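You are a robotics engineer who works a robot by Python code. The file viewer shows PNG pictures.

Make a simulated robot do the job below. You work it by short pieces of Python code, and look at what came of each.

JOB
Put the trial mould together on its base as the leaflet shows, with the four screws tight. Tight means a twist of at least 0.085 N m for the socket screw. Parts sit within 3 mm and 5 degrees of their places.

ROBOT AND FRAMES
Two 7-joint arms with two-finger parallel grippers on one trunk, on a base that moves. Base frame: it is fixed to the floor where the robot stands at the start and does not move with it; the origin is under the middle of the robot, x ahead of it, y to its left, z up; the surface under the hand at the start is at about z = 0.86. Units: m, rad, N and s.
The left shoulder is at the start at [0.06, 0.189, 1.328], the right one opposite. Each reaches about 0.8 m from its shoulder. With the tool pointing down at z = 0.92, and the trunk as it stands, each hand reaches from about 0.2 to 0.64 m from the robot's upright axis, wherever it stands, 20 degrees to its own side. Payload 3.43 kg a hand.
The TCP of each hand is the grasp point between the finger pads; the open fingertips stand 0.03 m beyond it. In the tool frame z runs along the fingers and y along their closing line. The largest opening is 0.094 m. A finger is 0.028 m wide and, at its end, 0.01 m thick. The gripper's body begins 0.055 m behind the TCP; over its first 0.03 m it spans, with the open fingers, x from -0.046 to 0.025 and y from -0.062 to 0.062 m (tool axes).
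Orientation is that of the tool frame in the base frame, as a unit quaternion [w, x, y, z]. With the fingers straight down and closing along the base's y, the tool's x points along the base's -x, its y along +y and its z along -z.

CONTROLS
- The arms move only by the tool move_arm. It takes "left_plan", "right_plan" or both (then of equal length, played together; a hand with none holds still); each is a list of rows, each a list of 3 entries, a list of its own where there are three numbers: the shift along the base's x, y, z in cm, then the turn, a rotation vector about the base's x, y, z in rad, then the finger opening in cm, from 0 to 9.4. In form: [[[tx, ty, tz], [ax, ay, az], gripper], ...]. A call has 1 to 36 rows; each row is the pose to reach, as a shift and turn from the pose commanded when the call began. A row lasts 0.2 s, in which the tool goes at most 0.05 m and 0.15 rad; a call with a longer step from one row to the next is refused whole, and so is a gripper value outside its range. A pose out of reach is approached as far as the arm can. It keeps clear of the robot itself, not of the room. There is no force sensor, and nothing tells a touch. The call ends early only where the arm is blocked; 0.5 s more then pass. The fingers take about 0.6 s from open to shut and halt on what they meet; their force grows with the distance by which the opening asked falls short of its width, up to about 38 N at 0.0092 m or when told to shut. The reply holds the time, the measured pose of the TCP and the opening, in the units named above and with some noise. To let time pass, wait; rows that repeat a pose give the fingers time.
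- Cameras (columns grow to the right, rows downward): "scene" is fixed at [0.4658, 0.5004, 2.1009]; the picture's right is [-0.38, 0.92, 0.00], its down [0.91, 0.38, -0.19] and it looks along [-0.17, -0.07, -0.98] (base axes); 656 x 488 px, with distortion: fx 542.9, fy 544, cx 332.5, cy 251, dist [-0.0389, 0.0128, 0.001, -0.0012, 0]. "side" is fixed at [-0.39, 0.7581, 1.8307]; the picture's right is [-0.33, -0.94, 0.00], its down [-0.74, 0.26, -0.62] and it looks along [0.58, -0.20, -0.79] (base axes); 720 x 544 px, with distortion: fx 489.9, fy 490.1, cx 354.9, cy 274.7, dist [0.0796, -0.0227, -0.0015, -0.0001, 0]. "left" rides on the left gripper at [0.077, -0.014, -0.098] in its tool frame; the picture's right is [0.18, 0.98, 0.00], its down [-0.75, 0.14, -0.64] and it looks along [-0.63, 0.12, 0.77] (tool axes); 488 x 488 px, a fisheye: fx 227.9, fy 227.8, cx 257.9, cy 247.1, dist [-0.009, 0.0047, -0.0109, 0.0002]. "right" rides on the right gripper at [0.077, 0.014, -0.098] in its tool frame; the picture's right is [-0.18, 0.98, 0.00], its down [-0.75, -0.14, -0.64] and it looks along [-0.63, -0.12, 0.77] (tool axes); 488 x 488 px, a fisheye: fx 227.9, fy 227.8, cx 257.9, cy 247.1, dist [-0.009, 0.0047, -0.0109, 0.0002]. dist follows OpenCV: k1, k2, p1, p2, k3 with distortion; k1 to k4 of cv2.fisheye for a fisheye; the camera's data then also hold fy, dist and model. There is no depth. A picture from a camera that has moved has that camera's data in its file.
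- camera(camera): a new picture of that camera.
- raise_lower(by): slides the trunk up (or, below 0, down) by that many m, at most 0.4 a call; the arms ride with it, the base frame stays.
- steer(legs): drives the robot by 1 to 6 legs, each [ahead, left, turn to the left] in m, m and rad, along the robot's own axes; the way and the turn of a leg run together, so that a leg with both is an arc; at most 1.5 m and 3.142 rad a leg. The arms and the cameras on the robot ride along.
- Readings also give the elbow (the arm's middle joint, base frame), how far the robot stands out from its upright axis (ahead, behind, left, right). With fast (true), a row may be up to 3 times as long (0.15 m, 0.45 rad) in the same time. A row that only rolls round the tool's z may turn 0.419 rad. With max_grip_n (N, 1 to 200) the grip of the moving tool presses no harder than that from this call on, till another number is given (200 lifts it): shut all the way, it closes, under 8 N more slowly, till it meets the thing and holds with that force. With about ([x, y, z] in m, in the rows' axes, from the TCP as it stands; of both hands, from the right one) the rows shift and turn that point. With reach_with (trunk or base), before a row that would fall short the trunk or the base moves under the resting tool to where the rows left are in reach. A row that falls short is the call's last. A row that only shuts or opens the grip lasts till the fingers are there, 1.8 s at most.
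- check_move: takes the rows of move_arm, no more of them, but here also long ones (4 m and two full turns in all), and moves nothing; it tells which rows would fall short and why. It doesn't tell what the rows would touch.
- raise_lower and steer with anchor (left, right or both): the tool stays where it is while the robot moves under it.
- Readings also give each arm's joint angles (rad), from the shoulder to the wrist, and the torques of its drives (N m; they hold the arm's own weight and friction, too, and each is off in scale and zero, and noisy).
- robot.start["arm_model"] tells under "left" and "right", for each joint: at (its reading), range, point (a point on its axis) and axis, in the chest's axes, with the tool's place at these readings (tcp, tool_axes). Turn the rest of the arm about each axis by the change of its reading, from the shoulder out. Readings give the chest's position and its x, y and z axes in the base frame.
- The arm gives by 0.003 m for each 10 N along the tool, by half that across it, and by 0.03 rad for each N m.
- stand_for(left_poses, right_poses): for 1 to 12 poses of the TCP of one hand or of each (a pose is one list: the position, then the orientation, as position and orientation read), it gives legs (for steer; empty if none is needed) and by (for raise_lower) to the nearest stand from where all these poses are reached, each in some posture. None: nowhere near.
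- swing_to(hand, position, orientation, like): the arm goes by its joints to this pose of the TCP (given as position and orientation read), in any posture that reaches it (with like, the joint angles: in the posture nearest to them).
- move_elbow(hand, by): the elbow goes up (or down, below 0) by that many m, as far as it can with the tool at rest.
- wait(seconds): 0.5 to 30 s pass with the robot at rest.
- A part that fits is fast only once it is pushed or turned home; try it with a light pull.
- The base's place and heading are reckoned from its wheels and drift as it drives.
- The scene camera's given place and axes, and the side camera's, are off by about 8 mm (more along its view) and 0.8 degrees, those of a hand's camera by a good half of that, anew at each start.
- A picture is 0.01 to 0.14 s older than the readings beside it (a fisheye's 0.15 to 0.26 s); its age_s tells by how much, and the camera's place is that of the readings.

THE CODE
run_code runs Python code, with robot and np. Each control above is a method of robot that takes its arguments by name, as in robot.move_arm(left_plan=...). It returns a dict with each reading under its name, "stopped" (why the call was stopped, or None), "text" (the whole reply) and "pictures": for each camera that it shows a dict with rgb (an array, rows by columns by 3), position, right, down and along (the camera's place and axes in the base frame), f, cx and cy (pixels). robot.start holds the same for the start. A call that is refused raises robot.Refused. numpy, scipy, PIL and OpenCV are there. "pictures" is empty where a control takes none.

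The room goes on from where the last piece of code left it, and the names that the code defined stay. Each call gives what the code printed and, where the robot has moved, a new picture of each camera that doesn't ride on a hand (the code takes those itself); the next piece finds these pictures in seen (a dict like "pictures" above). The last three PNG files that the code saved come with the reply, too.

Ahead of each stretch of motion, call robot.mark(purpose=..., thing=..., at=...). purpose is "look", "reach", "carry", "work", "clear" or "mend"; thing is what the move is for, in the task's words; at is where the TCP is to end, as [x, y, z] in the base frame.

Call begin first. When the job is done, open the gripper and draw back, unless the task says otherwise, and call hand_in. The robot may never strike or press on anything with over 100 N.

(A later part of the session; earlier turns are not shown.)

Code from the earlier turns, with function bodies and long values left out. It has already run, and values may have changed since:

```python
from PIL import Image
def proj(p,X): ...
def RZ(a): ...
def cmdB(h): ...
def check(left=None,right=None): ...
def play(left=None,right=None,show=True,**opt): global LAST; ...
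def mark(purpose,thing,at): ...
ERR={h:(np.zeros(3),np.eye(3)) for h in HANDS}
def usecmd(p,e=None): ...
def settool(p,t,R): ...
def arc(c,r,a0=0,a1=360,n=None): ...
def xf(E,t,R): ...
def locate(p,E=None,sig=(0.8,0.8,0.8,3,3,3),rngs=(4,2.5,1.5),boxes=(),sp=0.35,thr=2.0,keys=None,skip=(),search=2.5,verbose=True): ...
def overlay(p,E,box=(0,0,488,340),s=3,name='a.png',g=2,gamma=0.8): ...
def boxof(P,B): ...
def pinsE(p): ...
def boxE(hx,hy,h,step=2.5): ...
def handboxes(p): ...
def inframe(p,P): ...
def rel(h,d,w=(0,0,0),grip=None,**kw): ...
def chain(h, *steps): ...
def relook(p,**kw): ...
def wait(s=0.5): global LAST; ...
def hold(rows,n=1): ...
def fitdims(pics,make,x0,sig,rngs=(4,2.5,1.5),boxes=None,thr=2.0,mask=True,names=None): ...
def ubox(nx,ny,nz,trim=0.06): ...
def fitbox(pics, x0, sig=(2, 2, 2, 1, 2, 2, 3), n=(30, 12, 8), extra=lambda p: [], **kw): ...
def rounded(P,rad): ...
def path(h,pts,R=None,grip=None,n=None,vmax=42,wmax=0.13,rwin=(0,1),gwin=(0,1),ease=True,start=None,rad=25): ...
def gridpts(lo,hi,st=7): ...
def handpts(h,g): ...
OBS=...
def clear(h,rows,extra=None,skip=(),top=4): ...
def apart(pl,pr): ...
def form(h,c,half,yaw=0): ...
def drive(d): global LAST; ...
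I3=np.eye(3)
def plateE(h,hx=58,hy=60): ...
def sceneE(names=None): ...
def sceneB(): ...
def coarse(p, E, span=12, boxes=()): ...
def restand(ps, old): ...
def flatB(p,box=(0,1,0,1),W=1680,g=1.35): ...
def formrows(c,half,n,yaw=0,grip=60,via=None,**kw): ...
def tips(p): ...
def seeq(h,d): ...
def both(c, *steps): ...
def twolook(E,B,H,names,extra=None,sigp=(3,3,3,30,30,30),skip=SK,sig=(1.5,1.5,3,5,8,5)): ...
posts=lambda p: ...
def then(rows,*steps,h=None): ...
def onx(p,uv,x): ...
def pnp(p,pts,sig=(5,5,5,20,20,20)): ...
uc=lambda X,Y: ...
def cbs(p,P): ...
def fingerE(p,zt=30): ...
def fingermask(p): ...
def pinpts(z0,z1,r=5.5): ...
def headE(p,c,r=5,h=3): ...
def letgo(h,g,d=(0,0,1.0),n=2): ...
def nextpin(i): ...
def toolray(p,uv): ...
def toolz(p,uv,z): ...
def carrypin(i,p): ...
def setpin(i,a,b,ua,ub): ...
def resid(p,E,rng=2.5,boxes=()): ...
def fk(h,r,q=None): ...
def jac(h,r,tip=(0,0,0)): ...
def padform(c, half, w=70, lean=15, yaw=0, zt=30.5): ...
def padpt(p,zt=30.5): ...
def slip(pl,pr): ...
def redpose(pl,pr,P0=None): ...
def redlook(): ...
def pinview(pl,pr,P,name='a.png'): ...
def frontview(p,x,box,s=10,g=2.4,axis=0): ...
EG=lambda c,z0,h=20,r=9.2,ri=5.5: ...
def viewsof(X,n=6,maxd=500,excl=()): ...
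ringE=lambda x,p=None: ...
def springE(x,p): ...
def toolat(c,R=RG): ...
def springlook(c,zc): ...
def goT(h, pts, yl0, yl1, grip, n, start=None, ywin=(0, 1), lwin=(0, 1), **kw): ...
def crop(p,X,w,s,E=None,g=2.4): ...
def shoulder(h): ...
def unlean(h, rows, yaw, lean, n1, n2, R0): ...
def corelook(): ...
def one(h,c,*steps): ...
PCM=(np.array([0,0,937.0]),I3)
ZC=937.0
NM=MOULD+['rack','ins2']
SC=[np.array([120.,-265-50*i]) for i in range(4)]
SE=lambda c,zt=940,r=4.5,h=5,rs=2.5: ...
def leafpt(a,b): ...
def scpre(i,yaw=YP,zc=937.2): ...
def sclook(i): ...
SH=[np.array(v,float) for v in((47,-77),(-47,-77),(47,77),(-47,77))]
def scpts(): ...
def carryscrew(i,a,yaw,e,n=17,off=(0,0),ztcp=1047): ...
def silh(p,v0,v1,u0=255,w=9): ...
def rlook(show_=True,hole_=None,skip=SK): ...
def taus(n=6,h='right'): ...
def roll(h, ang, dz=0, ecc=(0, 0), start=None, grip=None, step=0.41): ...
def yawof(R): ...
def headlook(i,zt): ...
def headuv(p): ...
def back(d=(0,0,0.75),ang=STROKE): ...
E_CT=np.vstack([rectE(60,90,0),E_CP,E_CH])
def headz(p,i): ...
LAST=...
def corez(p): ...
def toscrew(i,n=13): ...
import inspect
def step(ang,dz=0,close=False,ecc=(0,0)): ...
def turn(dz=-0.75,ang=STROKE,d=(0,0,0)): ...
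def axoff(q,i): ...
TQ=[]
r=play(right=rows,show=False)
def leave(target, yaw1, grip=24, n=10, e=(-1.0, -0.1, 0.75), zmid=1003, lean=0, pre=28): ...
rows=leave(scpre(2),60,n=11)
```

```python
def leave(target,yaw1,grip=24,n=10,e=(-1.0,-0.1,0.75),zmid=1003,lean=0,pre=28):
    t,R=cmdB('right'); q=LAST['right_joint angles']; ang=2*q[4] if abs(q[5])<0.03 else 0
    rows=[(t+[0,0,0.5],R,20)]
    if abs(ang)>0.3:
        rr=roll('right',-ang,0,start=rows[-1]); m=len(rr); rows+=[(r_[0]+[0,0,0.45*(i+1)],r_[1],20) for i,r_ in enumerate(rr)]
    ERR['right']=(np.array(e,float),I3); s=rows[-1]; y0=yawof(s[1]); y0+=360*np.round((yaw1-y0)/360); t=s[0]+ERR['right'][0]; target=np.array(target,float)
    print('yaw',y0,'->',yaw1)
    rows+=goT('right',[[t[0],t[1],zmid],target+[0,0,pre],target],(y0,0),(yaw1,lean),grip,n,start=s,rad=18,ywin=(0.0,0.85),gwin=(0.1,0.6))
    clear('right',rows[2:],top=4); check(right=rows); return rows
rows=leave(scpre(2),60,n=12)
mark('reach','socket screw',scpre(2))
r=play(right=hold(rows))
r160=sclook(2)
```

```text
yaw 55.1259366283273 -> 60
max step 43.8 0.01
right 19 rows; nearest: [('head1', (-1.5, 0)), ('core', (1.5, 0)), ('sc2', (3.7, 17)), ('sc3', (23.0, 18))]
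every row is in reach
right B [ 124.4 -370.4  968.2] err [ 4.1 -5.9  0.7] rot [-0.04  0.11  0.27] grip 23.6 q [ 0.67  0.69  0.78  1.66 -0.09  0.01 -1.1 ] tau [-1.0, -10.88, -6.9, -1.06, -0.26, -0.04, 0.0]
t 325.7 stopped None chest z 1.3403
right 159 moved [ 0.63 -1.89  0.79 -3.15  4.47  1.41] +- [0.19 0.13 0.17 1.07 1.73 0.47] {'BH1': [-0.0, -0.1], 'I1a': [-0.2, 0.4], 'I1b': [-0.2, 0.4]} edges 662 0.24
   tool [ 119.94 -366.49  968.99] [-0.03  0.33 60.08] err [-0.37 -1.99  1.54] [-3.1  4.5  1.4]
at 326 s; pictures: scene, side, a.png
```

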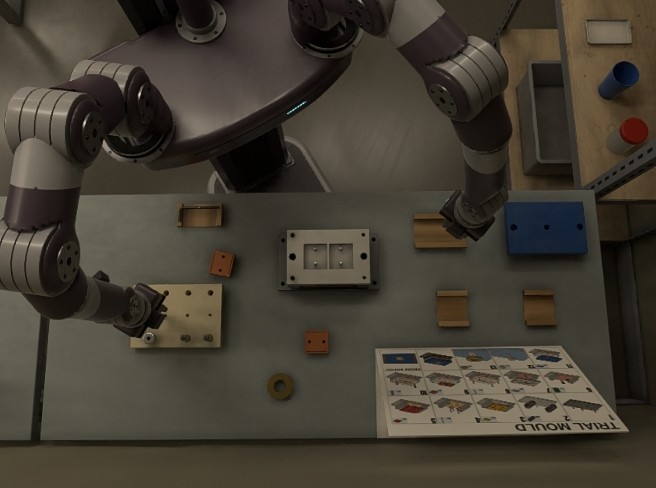

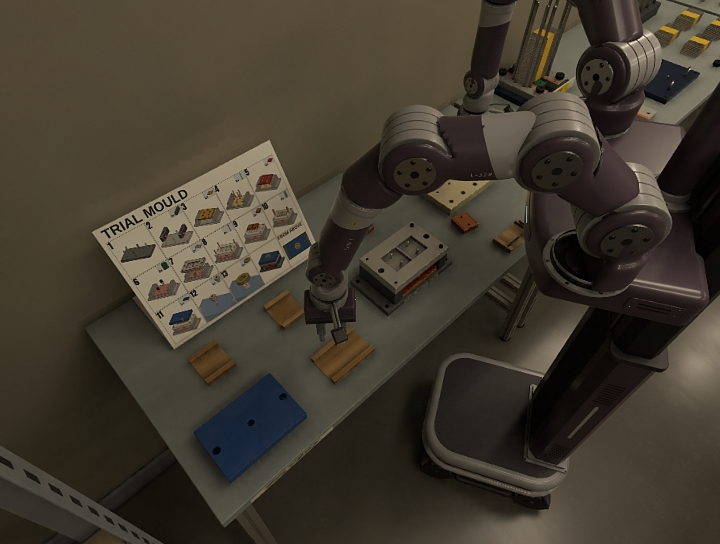

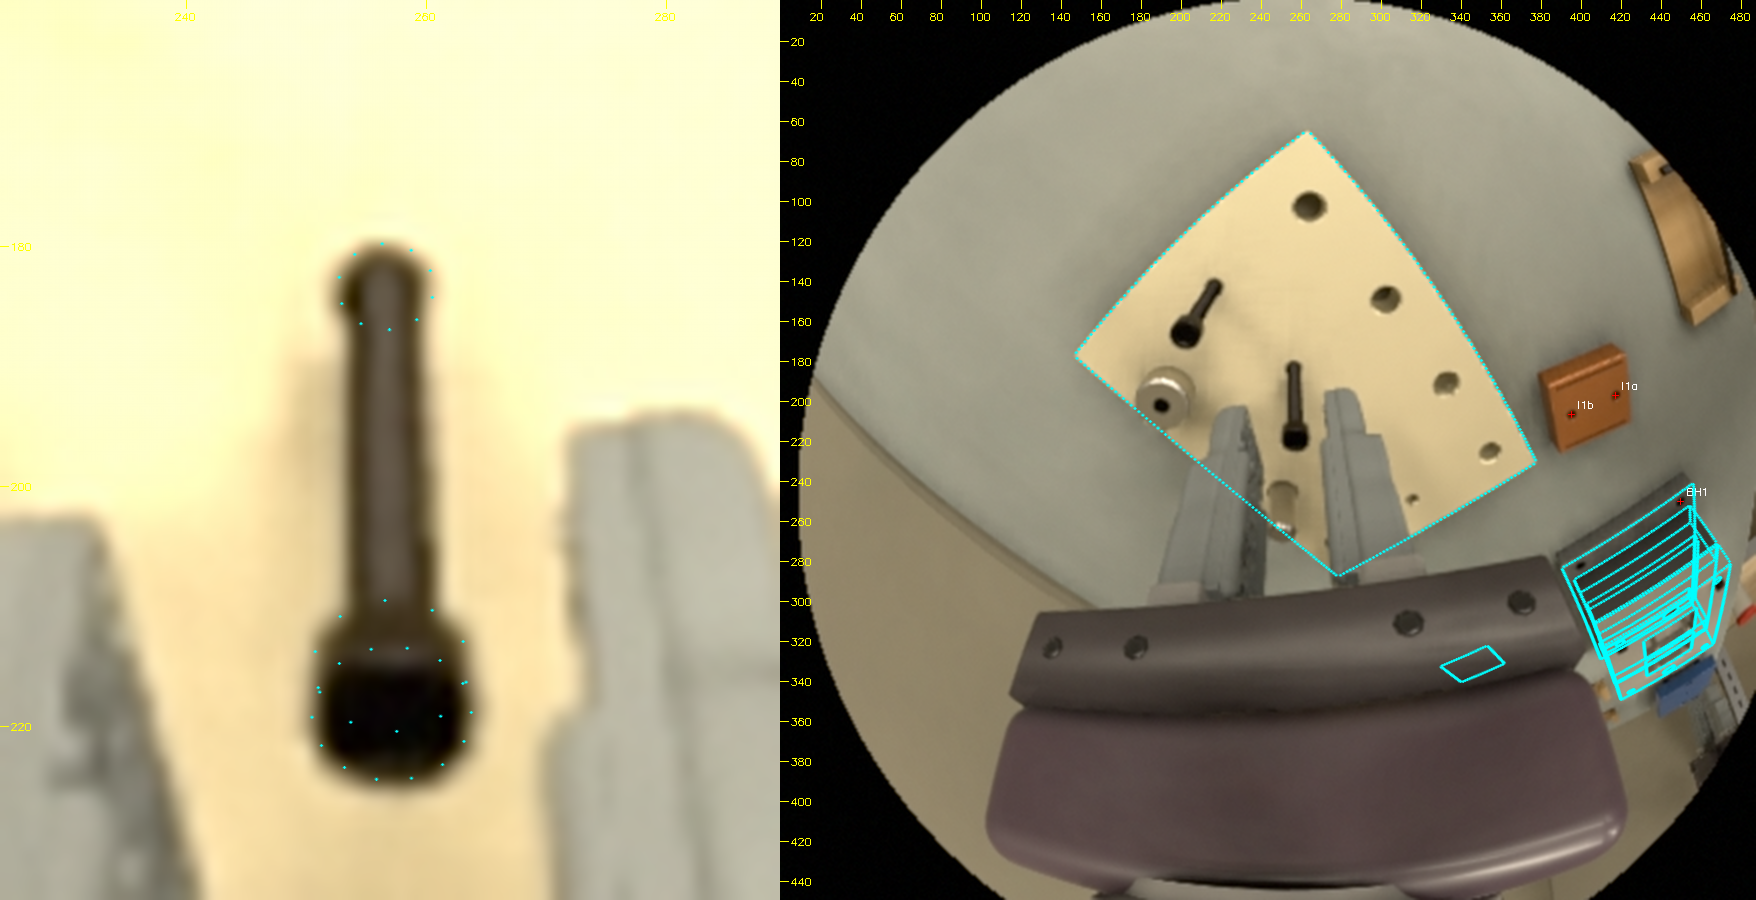

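```python
rows=carryscrew(2,r160,195,e=(1.4,0.6,1.0),n=22,off=(0.25,0.4),ztcp=1050)
print(len(rows))
```

```text
shift [-0.38  2.29 -0.79]
max step 32.0 0.137
right 22 rows; nearest: [('core', (8.0, 21)), ('head0', (21.0, 13)), ('sc3', (26.3, 0)), ('railL', (29.6, 21))]
every row is in reach
24
at 326 s; pictures: scene, side
```

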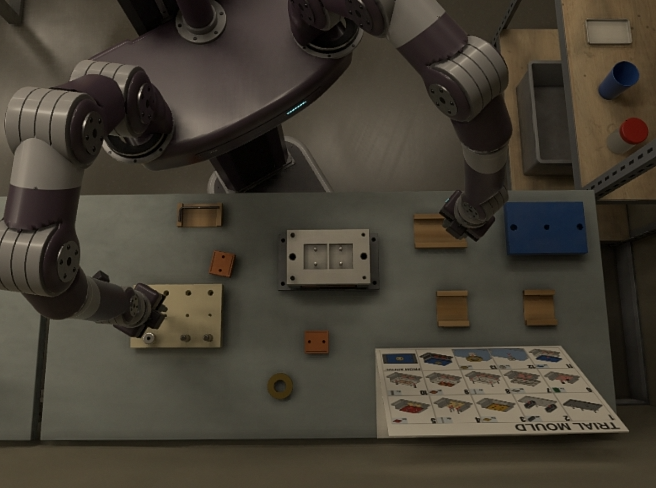

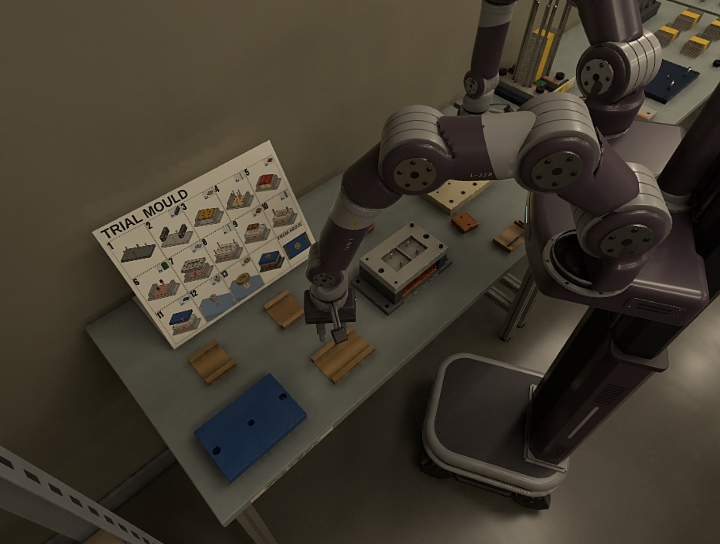

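```python
mark('carry','socket screw',rows[-1][0]+ERR['right'][0])
r=play(right=hold(rows))
r161=rlook(); t,R=r161['tool']
for z in(100,108.5): print(z,(t+R@[0,-0.8,z]).round(2),proj(r161,t+R@[0,-0.8,z]).round(2))
print([(a,float(b)) for a,b,c in silh(r161,177,190,255,8)]); print(proj(r161,np.r_[SH[2],ZC]))
```

```text
right B [  49.    70.1 1050. ] err [ 3.1 -5.5  1. ] rot [-0.01 -0.11  0.13] grip 8.1 q [-0.54  0.92  0.21  1.48 -0.    0.53 -2.33] tau [-1.14, -14.3, -9.66, -3.36, -0.21, -0.25, -0.03]
t 330.9 stopped None chest z 1.3376
right 160 moved [ 0.35 -0.04  0.15 -3.24 -5.3   0.21] +- [0.3  0.25 0.31 1.47 1.86 1.02] {'BH3': [0.0, -0.6]} edges 722 0.61
   tool [  47.55   76.19 1050.15] [   0.4    -0.32 -164.99] err [1.75 0.56 1.15] [-3.2 -5.3  0.2]
100 [ 47.88  76.64 950.15] [[254.89 176.42]]
108.5 [ 47.92  76.61 941.65] [[254.92 173.08]]
[(177, 255.54), (178, 255.49), (179, 255.4), (180, 255.39), (181, 255.39), (182, 255.39), (183, 255.4), (184, 255.41), (185, 255.47), (186, 255.48), (187, 255.48), (188, 255.46), (189, 255.44), (190, 255.44)]
[[254.4431 172.2073]]
at 331 s; pictures: scene, side, a.png
```

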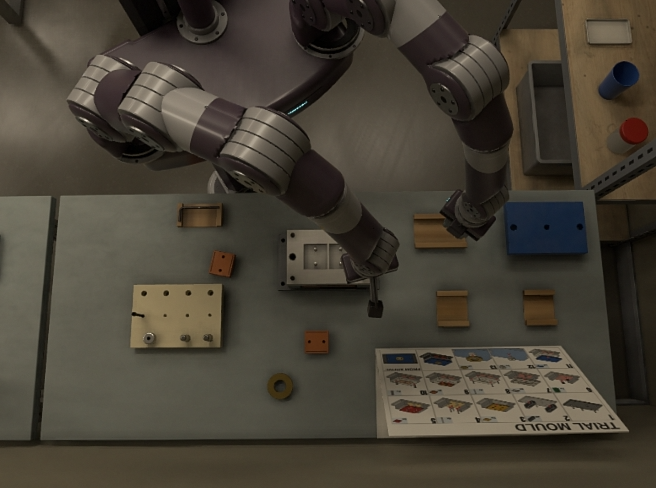

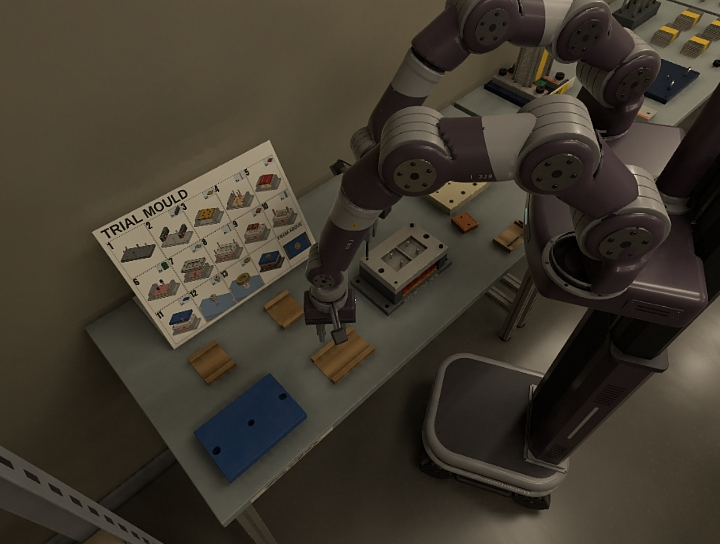

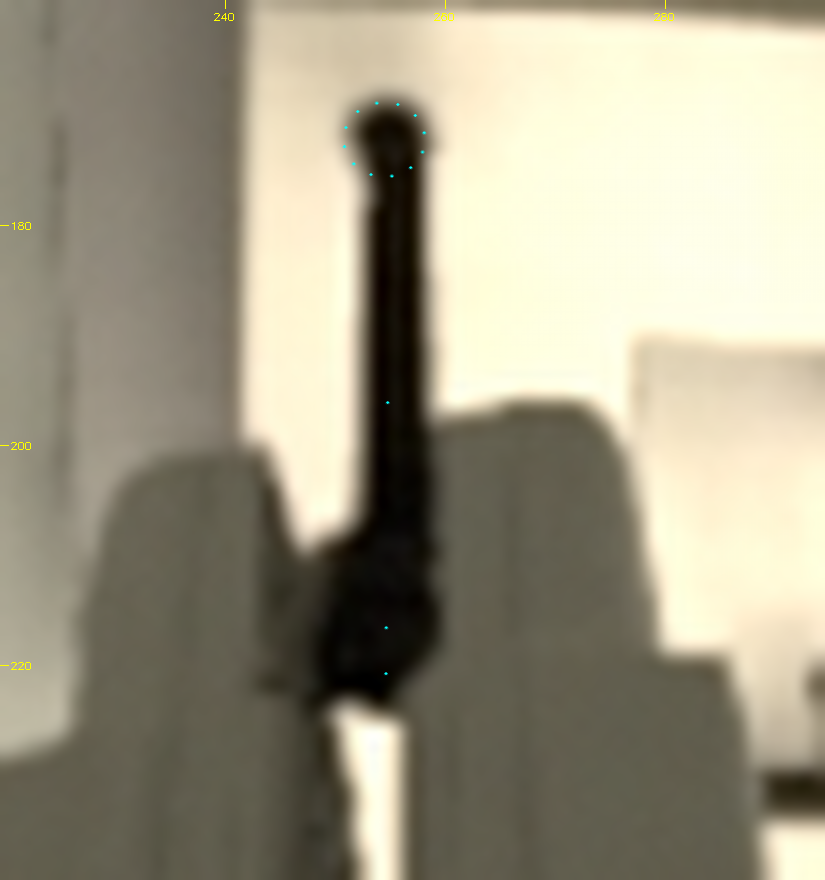

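```python
A=overlay(r161,sceneE(NM),(170,100,400,300),5,None,g=1.0,gamma=0.8)
B_=overlay(r161,np.array([[*(t+R@[0,-0.8,108.5]),0,0,1]]),(244,160,268,193),30,None,g=1.3,gamma=0.6)
h=min(A.shape[0],B_.shape[0]); Image.fromarray(np.hstack([A[:h],B_[:h]])).save('a.png'); print(headuv(r161))
```

```text
(np.float64(252.88), np.float64(224.69), np.float64(10.6))
at 331 s; pictures: a.png
```

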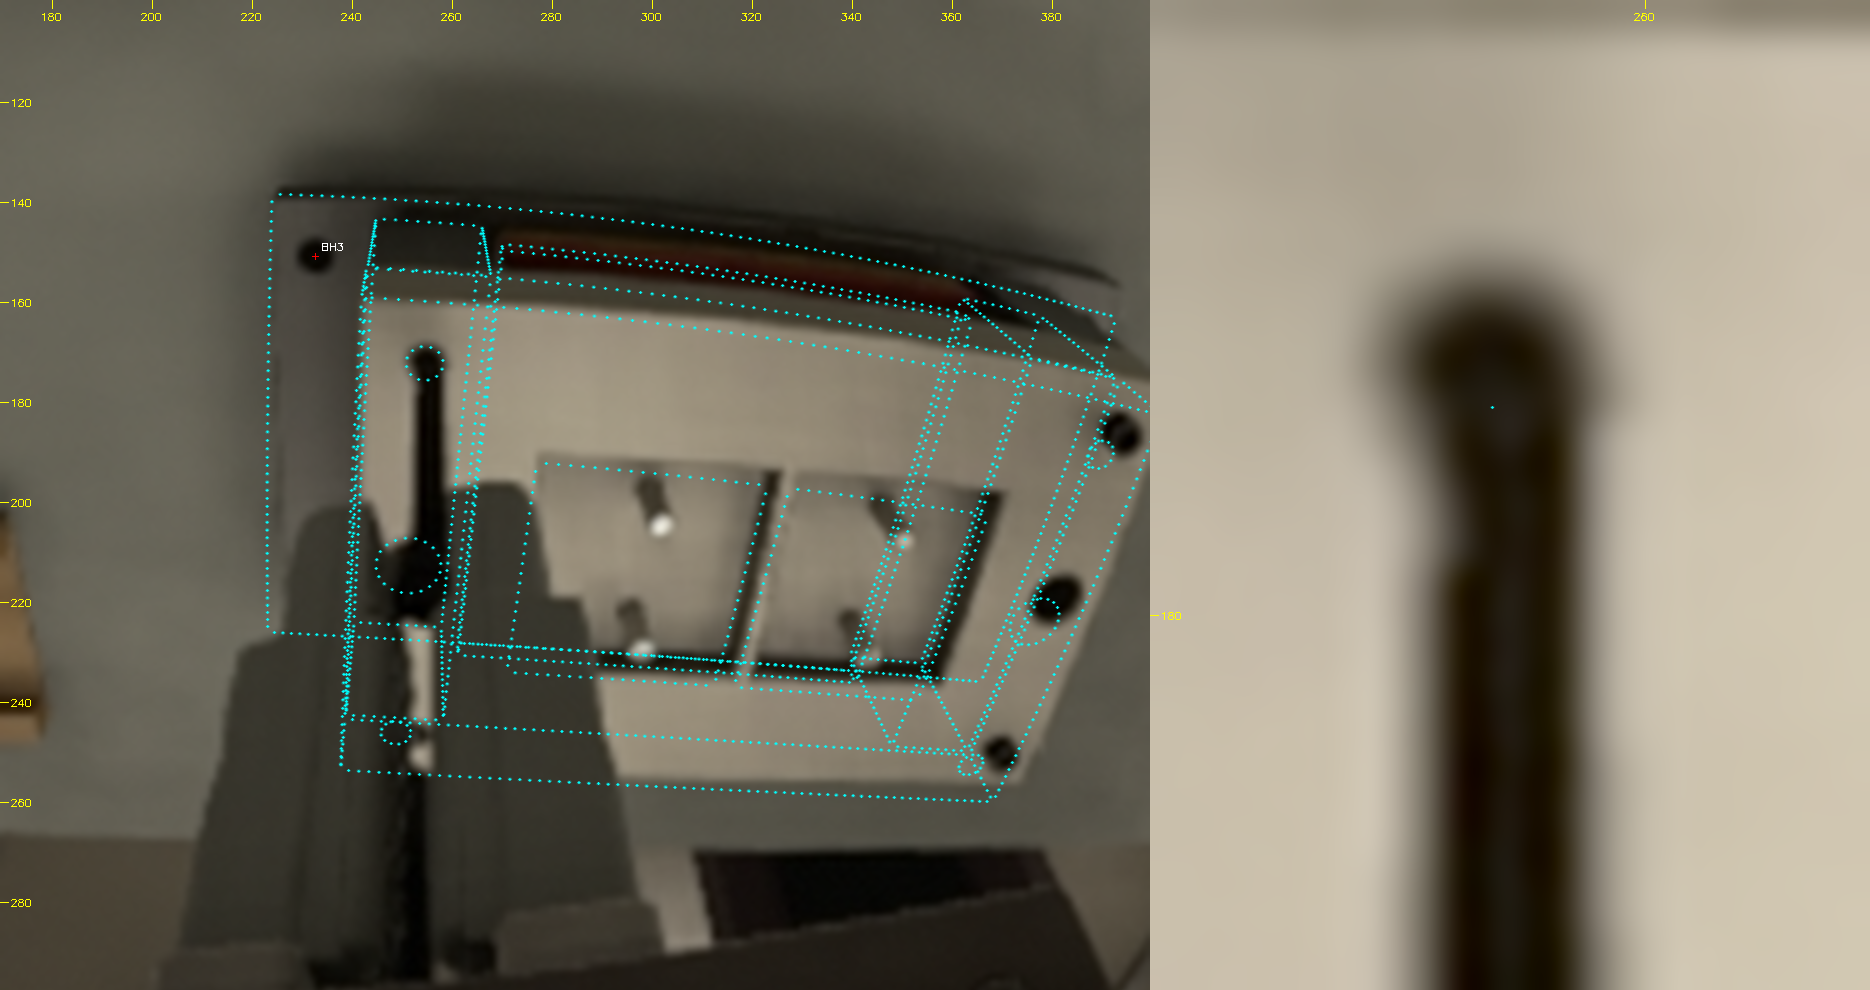

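```python
ERR['right']=(np.array([1.4,0.6,1.0]),I3)
r162=rlook(False); t,R=r162['tool']
A=overlay(r162,sceneE(NM),(170,100,400,300),5,None,g=1.0,gamma=0.8)
B_=overlay(r162,np.array([[*(t+R@[0,-0.8,108.5]),0,0,1]]),(244,160,268,193),30,None,g=1.3,gamma=0.6)
h=min(A.shape[0],B_.shape[0]); Image.fromarray(np.hstack([A[:h],B_[:h]])).save('a.png'); print(headuv(r162), LAST['right_joint angles'],LAST['text'][:900])
```

```text
right 161 moved [ 0.53 -0.23  0.73 -2.12 -4.47  1.42] +- [0.31 0.26 0.31 1.51 1.95 1.02] {'BH3': [0.1, -0.7]} edges 732 0.65
   tool [  47.74   76.   1050.73] [   0.35   -0.22 -164.92] err [1.93 0.37 1.73] [-2.1 -4.5  1.4]
(np.float64(252.81), np.float64(224.69), np.float64(10.5)) [-0.541, 0.92, 0.209, 1.475, -0.005, 0.532, -2.334] time_s: 330.9
left_position: [0.1281, 0.6401, 0.9808]
left_orientation: [0.004, 0.143, 0.99, -0.001]
left_gripper_width: 0.0297
left_joint angles: [0.206, 0.833, 0.634, 1.314, 0.012, 0.358, -1.436]
left_joint torques: [0.78, -17.49, -6.68, -1.76, -0.04, -0.1, 0.1]
left_elbow: [0.0734, 0.5237, 1.4277]
right_position: [0.304, 0.4956, 1.05]
right_orientation: [0.0, 0.944, 0.33, 0.001]
right_gripper_width: 0.0081
right_joint angles: [-0.541, 0.92, 0.209, 1.475, -0.005, 0.532, -2.334]
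right_joint torques: [-1.14, -14.3, -9.66, -3.36, -0.21, -0.25, -0.03]
right_elbow: [0.2868, 0.3292, 1.4713]
right joints allow a turn about the tool's z of: [5.236, -0.524]
trunk travel left (down, up): [-0.913, 0.077]
robot x, y, heading: [0.0687, 0.1085, 0.933]
stands out: [0.55, 0.254, 0.367, 0.278]
chest position: [0.0732, 0.1093, 1.3376]
chest axes: [[0.596, 0.803, -0.0022], [-0.803, 0.596, -0.0009], [0.00
at 331 s; pictures: a.png
```

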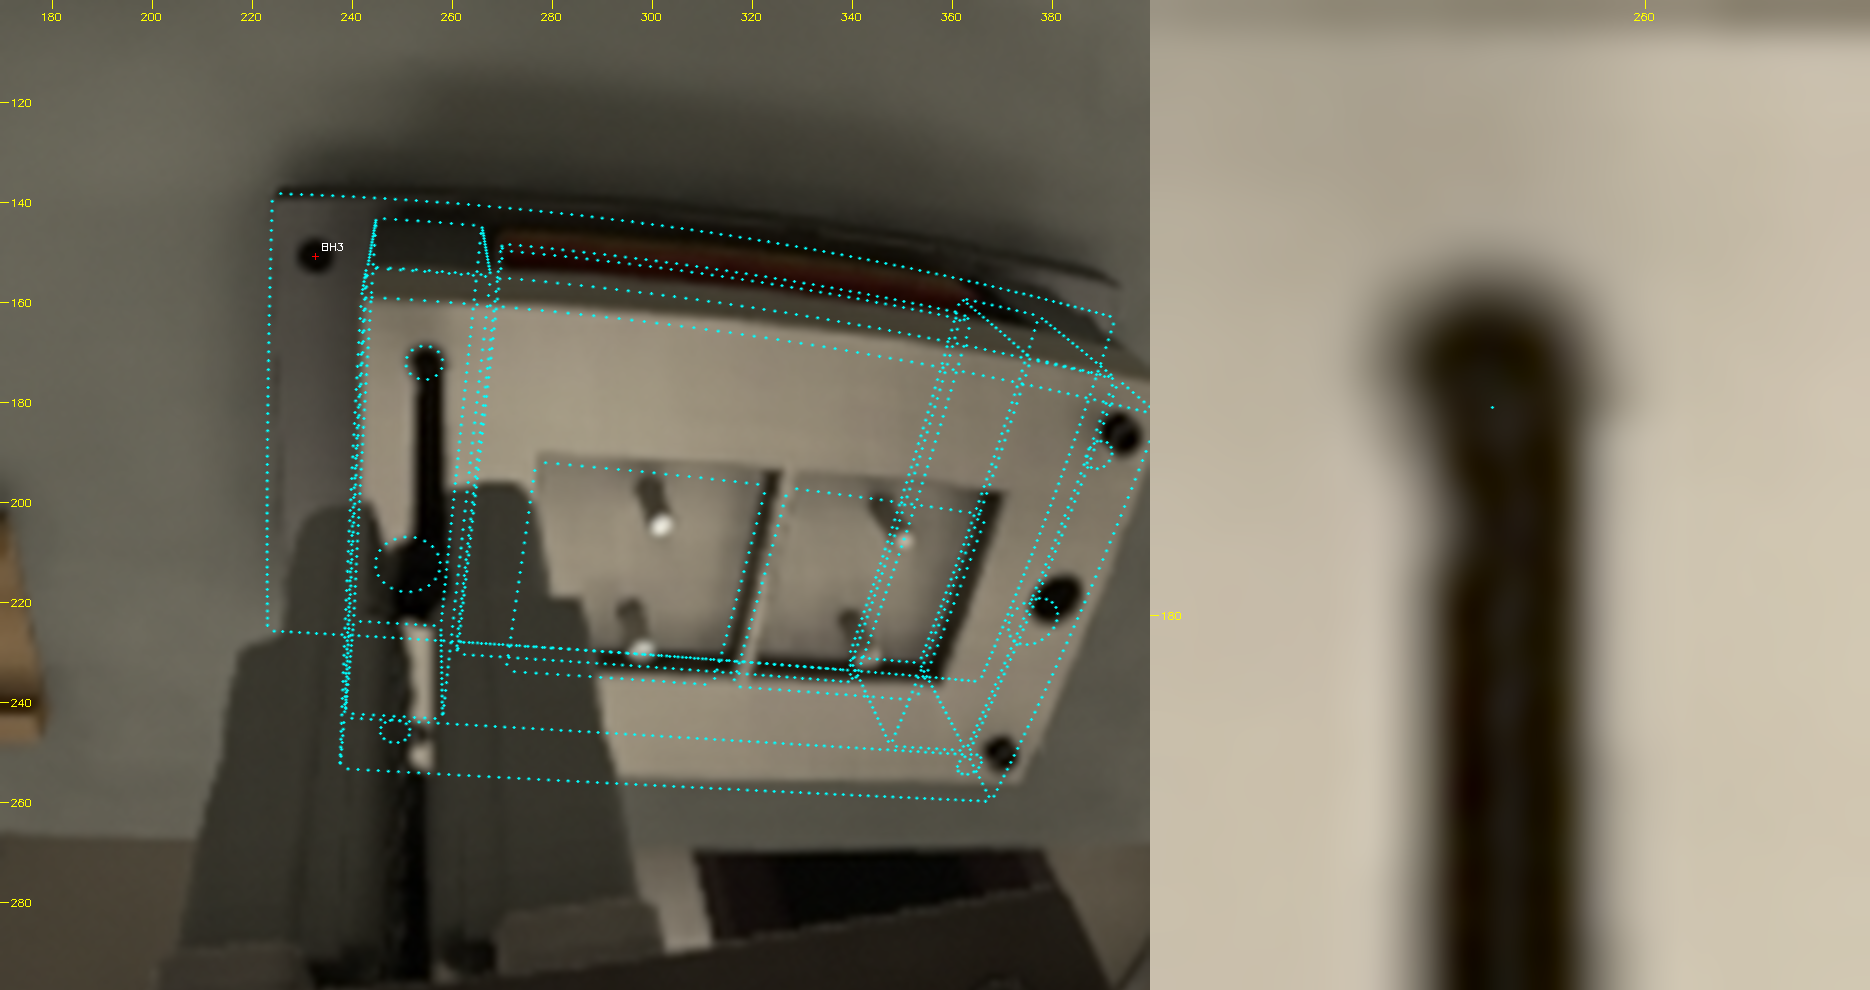

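```python
def refit(p,dyaw=0,E=None,sig=(2,2,3,5,5,40),rngs=(7,4,2.5,1.5)):
    usecmd(p); settool(p,p['tool'][0],RZ(np.radians(dyaw))@p['tool'][1]); locate(p,sceneE(NM) if E is None else E,sig=sig,rngs=rngs,boxes=sceneB(),keys=[]); p['edgepts']=[]; return p
ERR['right']=(np.array([1.4,0.6,1.0]),I3)
refit(r162,-3); t,R=r162['tool']; ERR['right']=(ERR['right'][0],I3)
for z in(100,107.5): print(z,(t+R@[0,-0.8,z]).round(2),proj(r162,t+R@[0,-0.8,z]).round(2))
print(proj(r162,np.r_[SH[2],ZC]))
A=overlay(r162,sceneE(NM),(170,100,400,300),5,'a.png',g=1.0,gamma=0.8)
```

```text
right 161 moved [ 0.13  0.23 -0.86 -2.27 -4.62  4.08] +- [0.21 0.19 0.24 1.21 1.21 0.64] {} edges 922 0.3
   tool [  47.34   76.46 1049.14] [   0.37   -0.23 -167.77] err [1.53 0.83 0.14] [ -2.1  -4.7 -48.3]
100 [ 47.63  77.02 949.14] [[254.89 176.42]]
107.5 [ 47.67  77.   941.64] [[254.91 173.46]]
[[254.8962 172.3693]]
at 331 s; pictures: a.png
```

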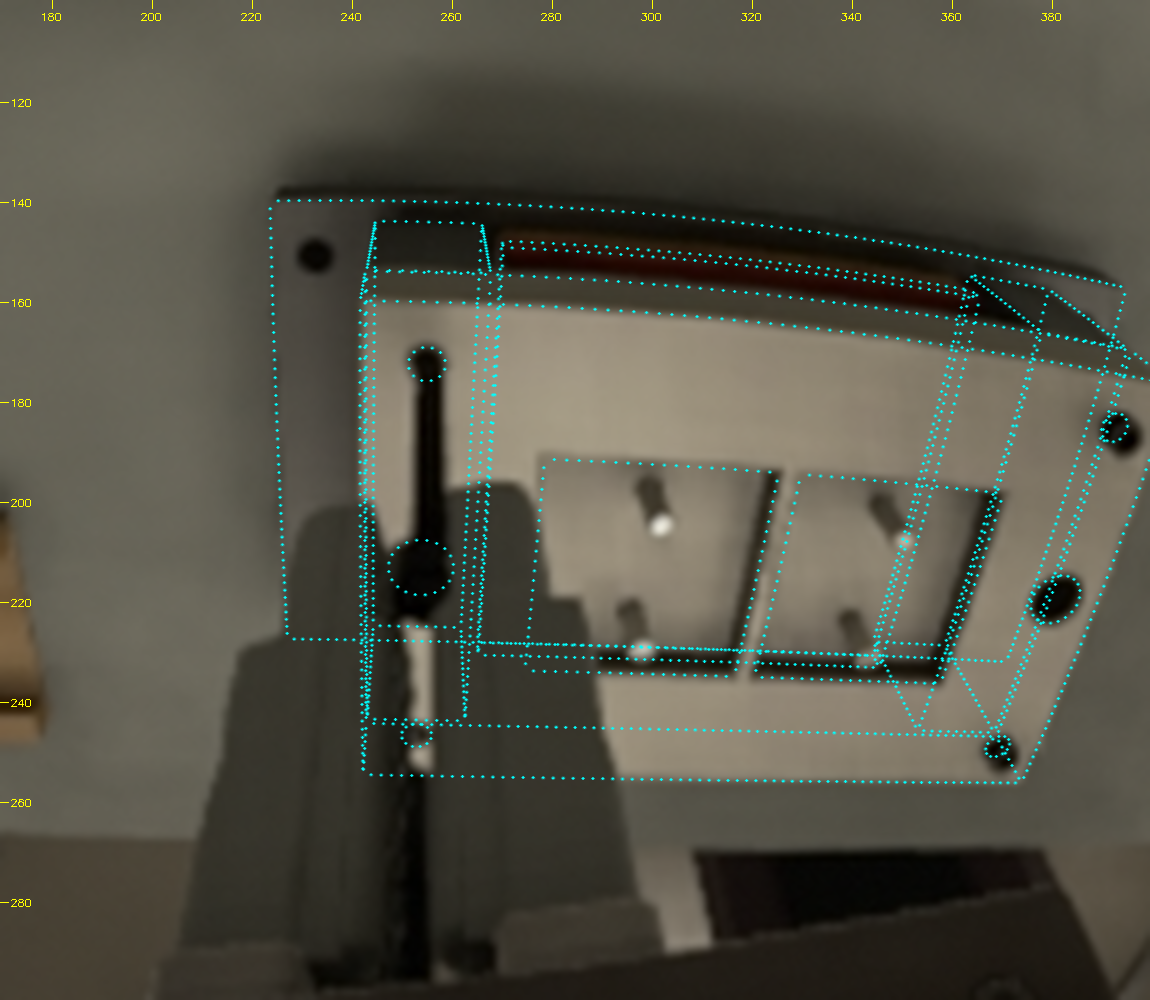

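```python
def enter(d,depths=(1.5,6,11,17)):
    t,R=cmdB('right'); d=np.r_[d,0]; rows=[(t+d+[0,0,-z],R,0) for z in depths]
    mark('carry','socket screw',rows[-1][0]+ERR['right'][0]); tau0=np.array(LAST['right_joint torques']); r=play(right=hold(rows,2))
    J=jac('right',r); print('force',np.linalg.lstsq(J[:3].T,np.array(r['right_joint torques'])-tau0,rcond=None)[0].round(1))
    a=rlook(); t,R=a['tool']; print('axis at core top',(t+R@[0,-0.8,t[2]-937]).round(2),'head',headuv(a)); return a
r163=enter((-0.5,0.4)); print([(a,float(b)) for a,b,c in silh(r163,185,190,255,8)])
```

```text
right B [  49.    72.4 1033. ] err [ 3.7 -3.6  1. ] rot [-0.12 -0.11  0.02] grip 8.1 q [-0.55  0.96  0.22  1.45 -0.01  0.51 -2.33] tau [-0.66, -14.3, -9.74, -3.45, -0.2, -0.1, -0.05]
t 332.4 stopped None chest z 1.3376
force [ 0.9 -0.5  0.1]
right 162 moved [-0.17 -0.6   0.17 -1.55 -4.27 -4.2 ] +- [0.18 0.14 0.19 0.9  1.03 0.5 ] {'BH3': [0.1, 0.4], 'I1a': [0.2, -0.1], 'I1b': [0.0, -0.0], 'I2a': [0.2, 0.2], 'I2b': [-0.1, 0.2]} edges 923 0.34
   tool [  46.67   76.26 1032.31] [   0.34   -0.17 -165.24] err [1.37 0.23 0.31] [-1.5 -4.3 -4.2]
axis at core top [ 46.88  76.89 937.  ] head (np.float64(252.31), np.float64(226.06), np.float64(9.2))
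[(185, 255.4), (186, 255.44), (187, 255.43), (188, 255.41), (189, 255.41), (190, 255.42)]
at 332 s; pictures: scene, side, a.png
```

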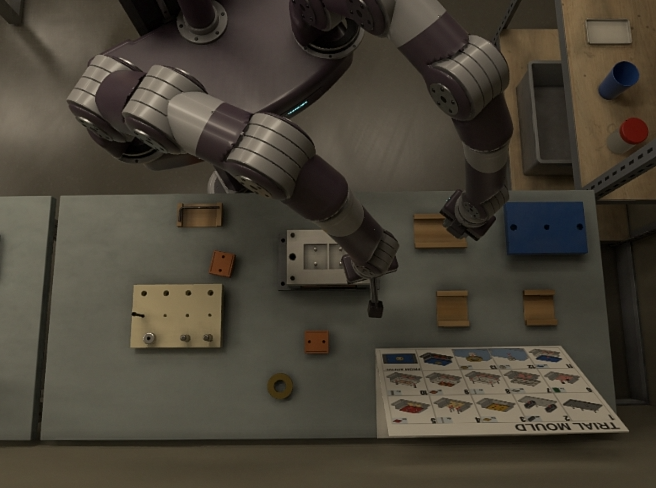

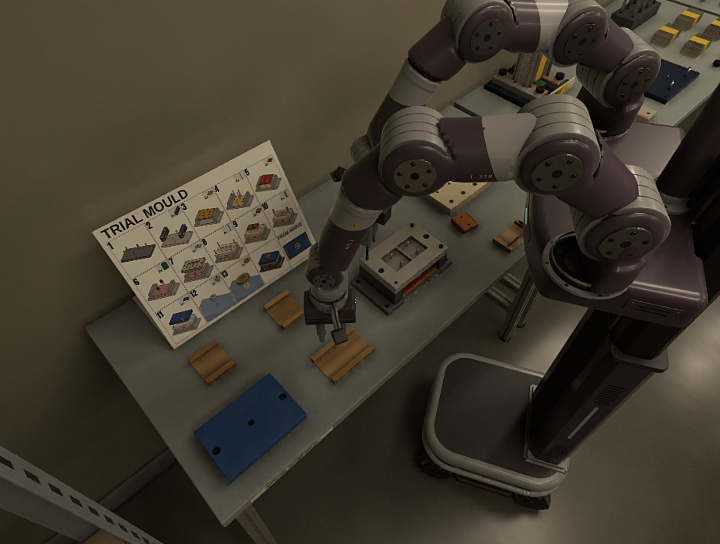

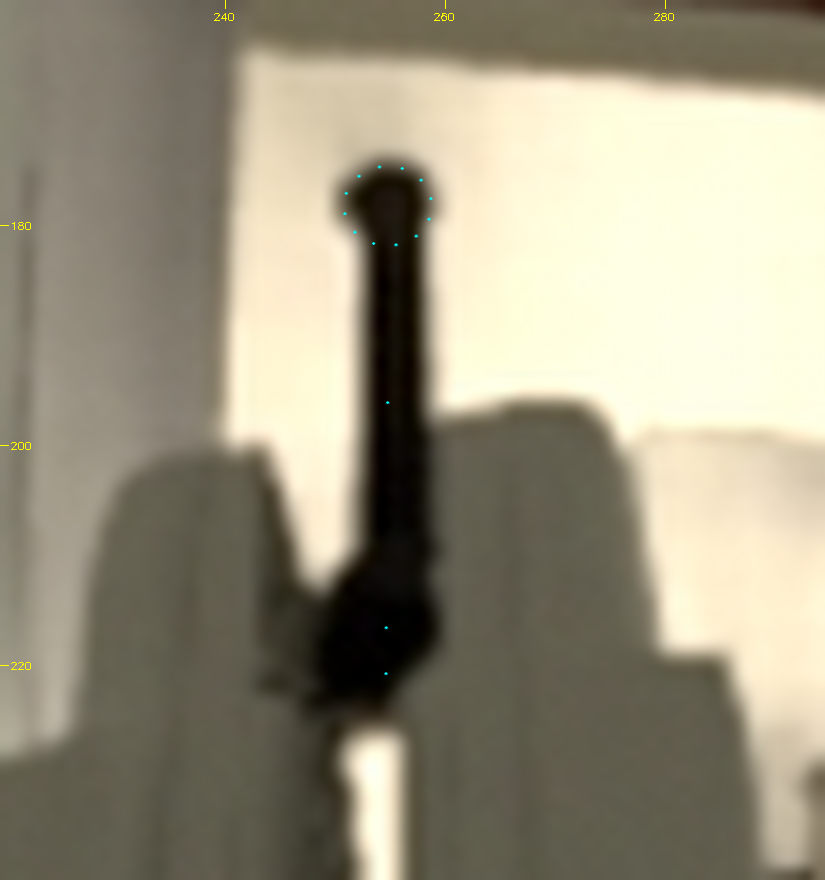

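```python
def slide(a,i,zt=975.6):
    t,R=cmdB('right'); t0,R0=a['tool']; d=np.r_[SH[i]-(t0+R0@[0,-0.8,50])[:2],0]*0.7; D=t0[2]-zt
    rows=[(t+d+[0,0,-D*f],R,0) for f in(0.07,0.16,0.3,0.5,0.7,0.85,0.95,1.0)]
    mark('carry','socket screw',rows[-1][0]+ERR['right'][0]); tau0=np.array(LAST['right_joint torques']); r=play(right=hold(rows))
    J=jac('right',r); print('force',np.linalg.lstsq(J[:3].T,np.array(r['right_joint torques'])-tau0,rcond=None)[0].round(1))
    a=headlook(i,948); t,R=a['tool']; print('axis at core top',(t+R@[0,-0.8,t[2]-937]).round(2),'head',headuv(a)); return a
r164=slide(r163,2)
```

```text
right B [ 50.   71.7 975.9] err [ 4.5 -4.3  0.6] rot [-0.01 -0.11  0.13] grip 8.1 q [-0.54  1.11  0.24  1.35 -0.    0.45 -2.33] tau [-0.01, -13.42, -8.29, -2.34, -0.39, 0.3, 0.02]
t 334.2 stopped None chest z 1.3377
force [ 0.  -3.  -0.2]
right 163 moved [ 0.24  0.55  1.39 -2.77 -3.68  0.99] +- [0.17 0.11 0.2  1.   1.27 0.6 ] {'BH3': [0.1, 0.5], 'I1a': [0.2, 0.1], 'I1b': [0.0, 0.0], 'I2a': [-0.0, 0.2], 'I2b': [-0.2, 0.2]} edges 708 0.5
   tool [ 47.14  76.84 976.99] [   0.61   -0.44 -165.18] err [1.61 0.78 1.7 ] [-4.3 -8.  -3.2]
axis at core top [ 47.25  77.44 937.  ] head (np.float64(253.0), np.float64(224.69), np.float64(11.1))
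at 334 s; pictures: scene, side, a.png
```

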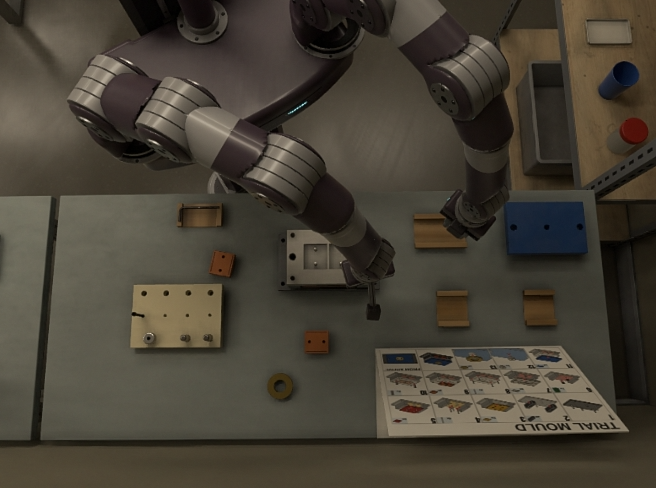

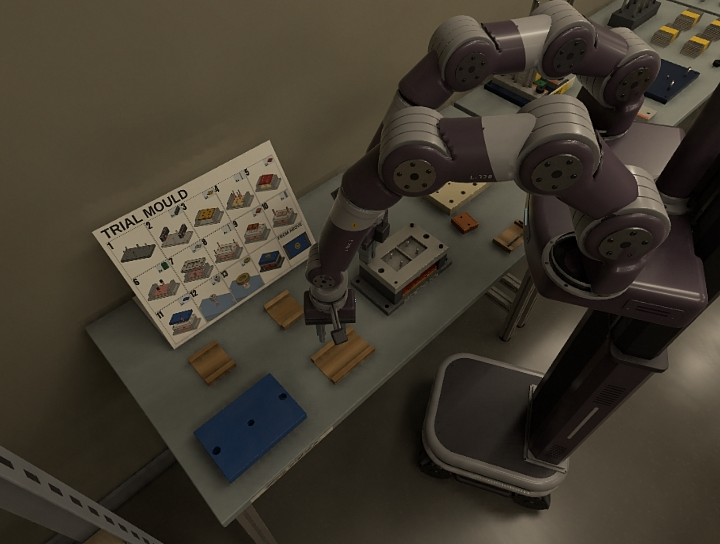

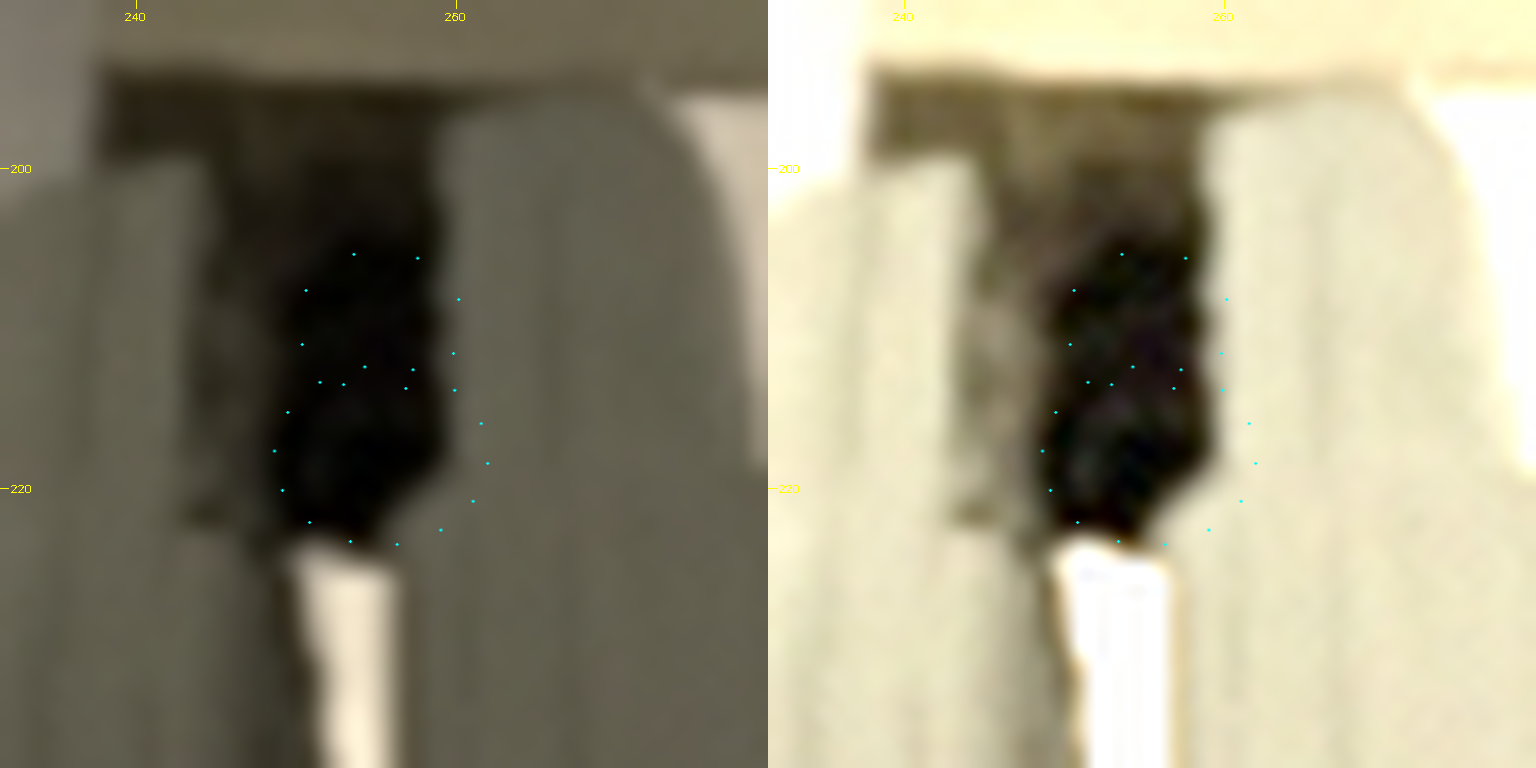

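```python
def first(i,dz=-2.3,d=(0,0),ang=5.2):
    t,R=cmdB('right'); s=(t+[d[0],d[1],dz],R,0); mark('work','socket screw',np.r_[SH[i],973])
    r=play(right=[s]+roll('right',ang,-0.6,(1.1,0.1),start=s),show=False); print(r['right_joint torques'],r['right_joint angles'],r['right_gripper_width'],r['right_position'],r['time_s'])
    t,R=cmdB('right'); e_=R@np.array([1.1,0.1,0]); e_[2]=0
    p=back(d=e_+[0,0,0.4]); q=headz(p,i); print('axis off',axoff(q,i).round(2),LAST['right_joint angles'],LAST['right_position']); return q
def showhead(q,i,z): Image.fromarray(np.hstack([overlay(q,arc((*SH[i],z),4.4,n=14),(232,190,280,238),16,None,g=2.0),overlay(q,xf(E_CT,*PCM),(100,100,420,356),3,None,g=1.3)])).save('a.png')
ERR['right']=(np.array([1.5,0.6,0.7]),I3)
q=first(2,d=(-0.1,-0.4)); showhead(q,2,947)
```

```text
[1.23, -11.68, -6.03, -1.29, -0.48, 0.05, -0.05] [-0.536, 1.079, 0.304, 1.299, 0.007, 0.452, 2.841] 0.0081 [0.3048, 0.4974, 0.9768] 337.7
 back: tau7 -0.01 head (np.float64(254.62), np.float64(227.56), np.float64(14.1)) err [ 4.7 -4.1 -0.4] chest 1.3373
   head top z 947.95 u off 0.32 tool [ 48.95  76.93 974.16] -141.4
axis off [ 0.52 -0.07] [-0.539, 1.066, 0.354, 1.246, -0.003, 0.475, -2.866] [0.3054, 0.498, 0.9724]
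at 341 s; pictures: scene, side, a.png
```

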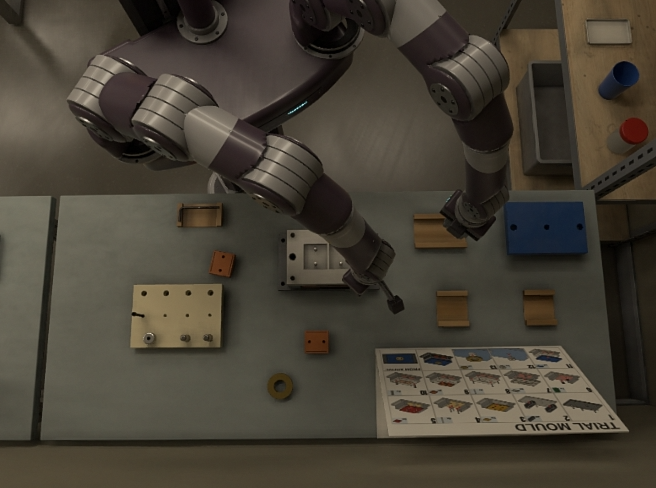

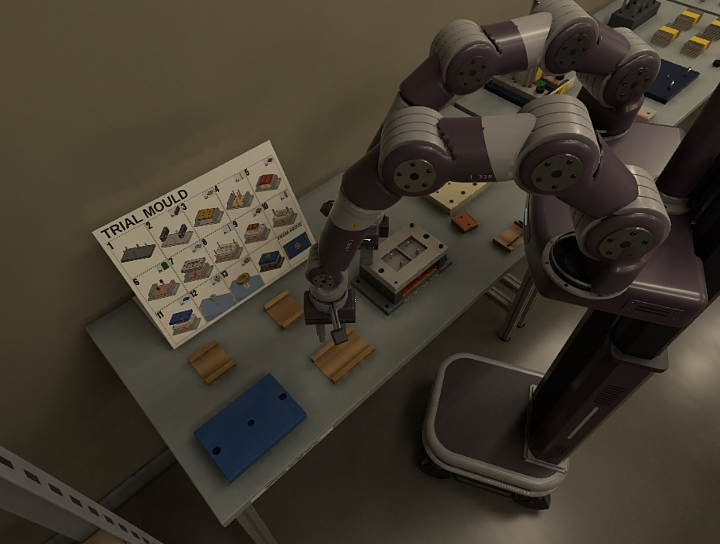

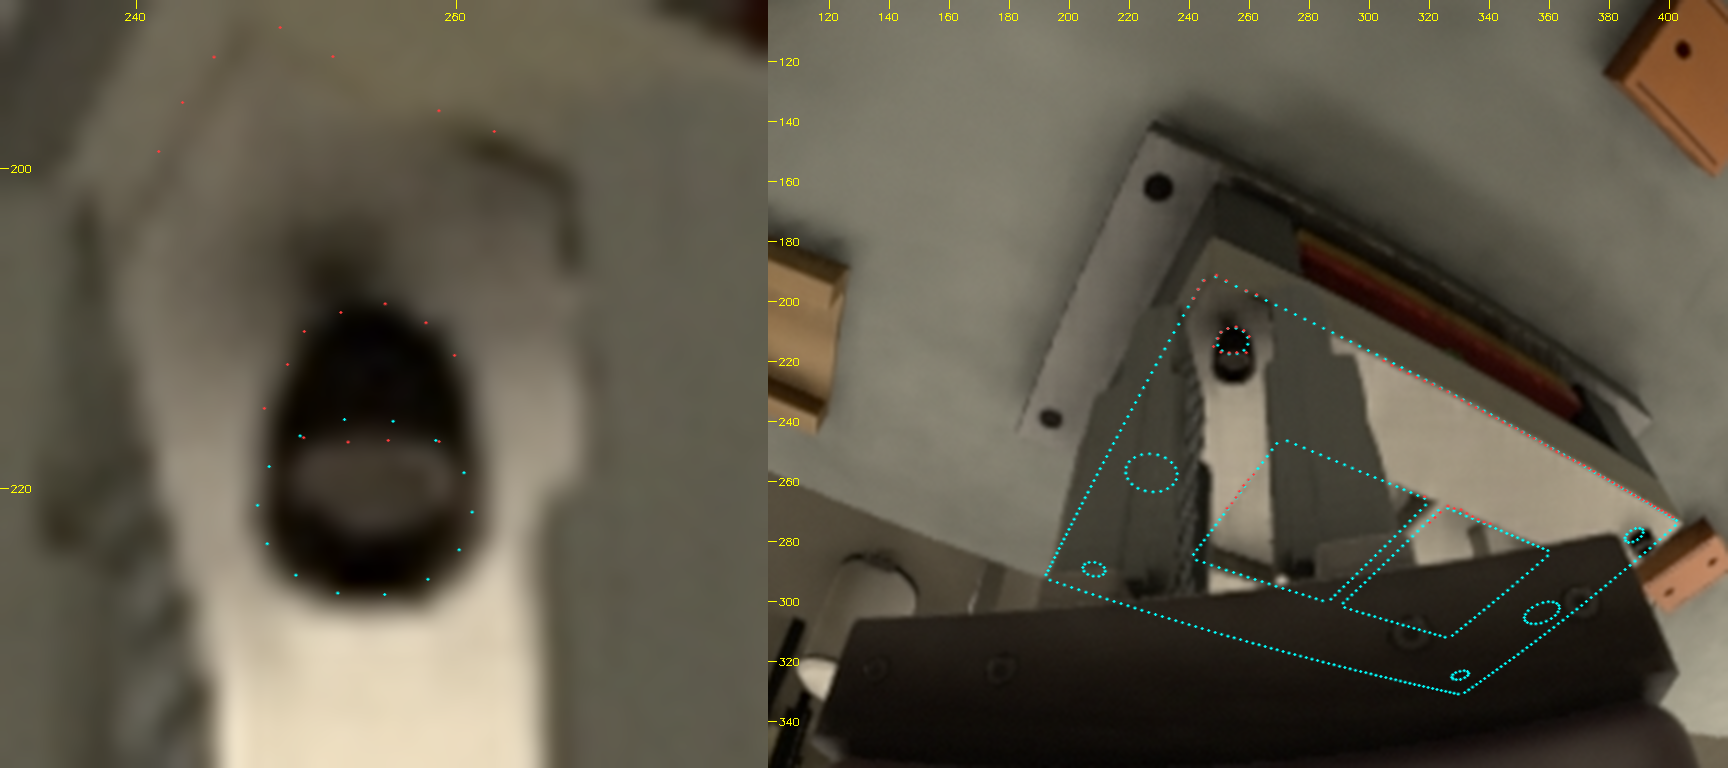

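```python
o=axoff(q,2)
for k in range(2):
    turn(d=(-0.5*o[0],-0.5*o[1],0)); print('   z',LAST['right_position'][2]); p=back(); q=headz(p,2); o=np.clip(axoff(q,2),-0.8,0.8); print('   axis off',o.round(2),'z',LAST['right_position'][2])
showhead(q,2,945.5)
```

```text
turned: tau [0.45, -14.03, -8.78, -2.72, -0.3, 0.23, -0.06] grip 9.0 q [0.01 0.46 2.84] t 345.3 None
   z 0.9734
 back: tau7 0.0 head (np.float64(255.12), np.float64(226.06), np.float64(13.9)) err [ 3.7 -5.5  1.9] chest 1.3428
   head top z 946.9 u off 0.61 tool [ 48.44  76.91 974.14] -137.2
   axis off [ 0.01 -0.19] z 0.9747
 turned: tau [-1.08, -14.04, -8.06, -2.06, -0.12, 0.41, 0.0] grip 8.5 q [-0.    0.47  2.87] t 353.1 None
   z 0.9729
 back: tau7 0.02 head (np.float64(254.12), np.float64(226.06), np.float64(13.6)) err [ 2.6 -4.2  0.6] chest 1.3413
   head top z 946.35 u off 0.44 tool [ 49.15  76.63 974.3 ] -139.5
   axis off [ 0.72 -0.41] z 0.9734
at 357 s; pictures: scene, side, a.png
```

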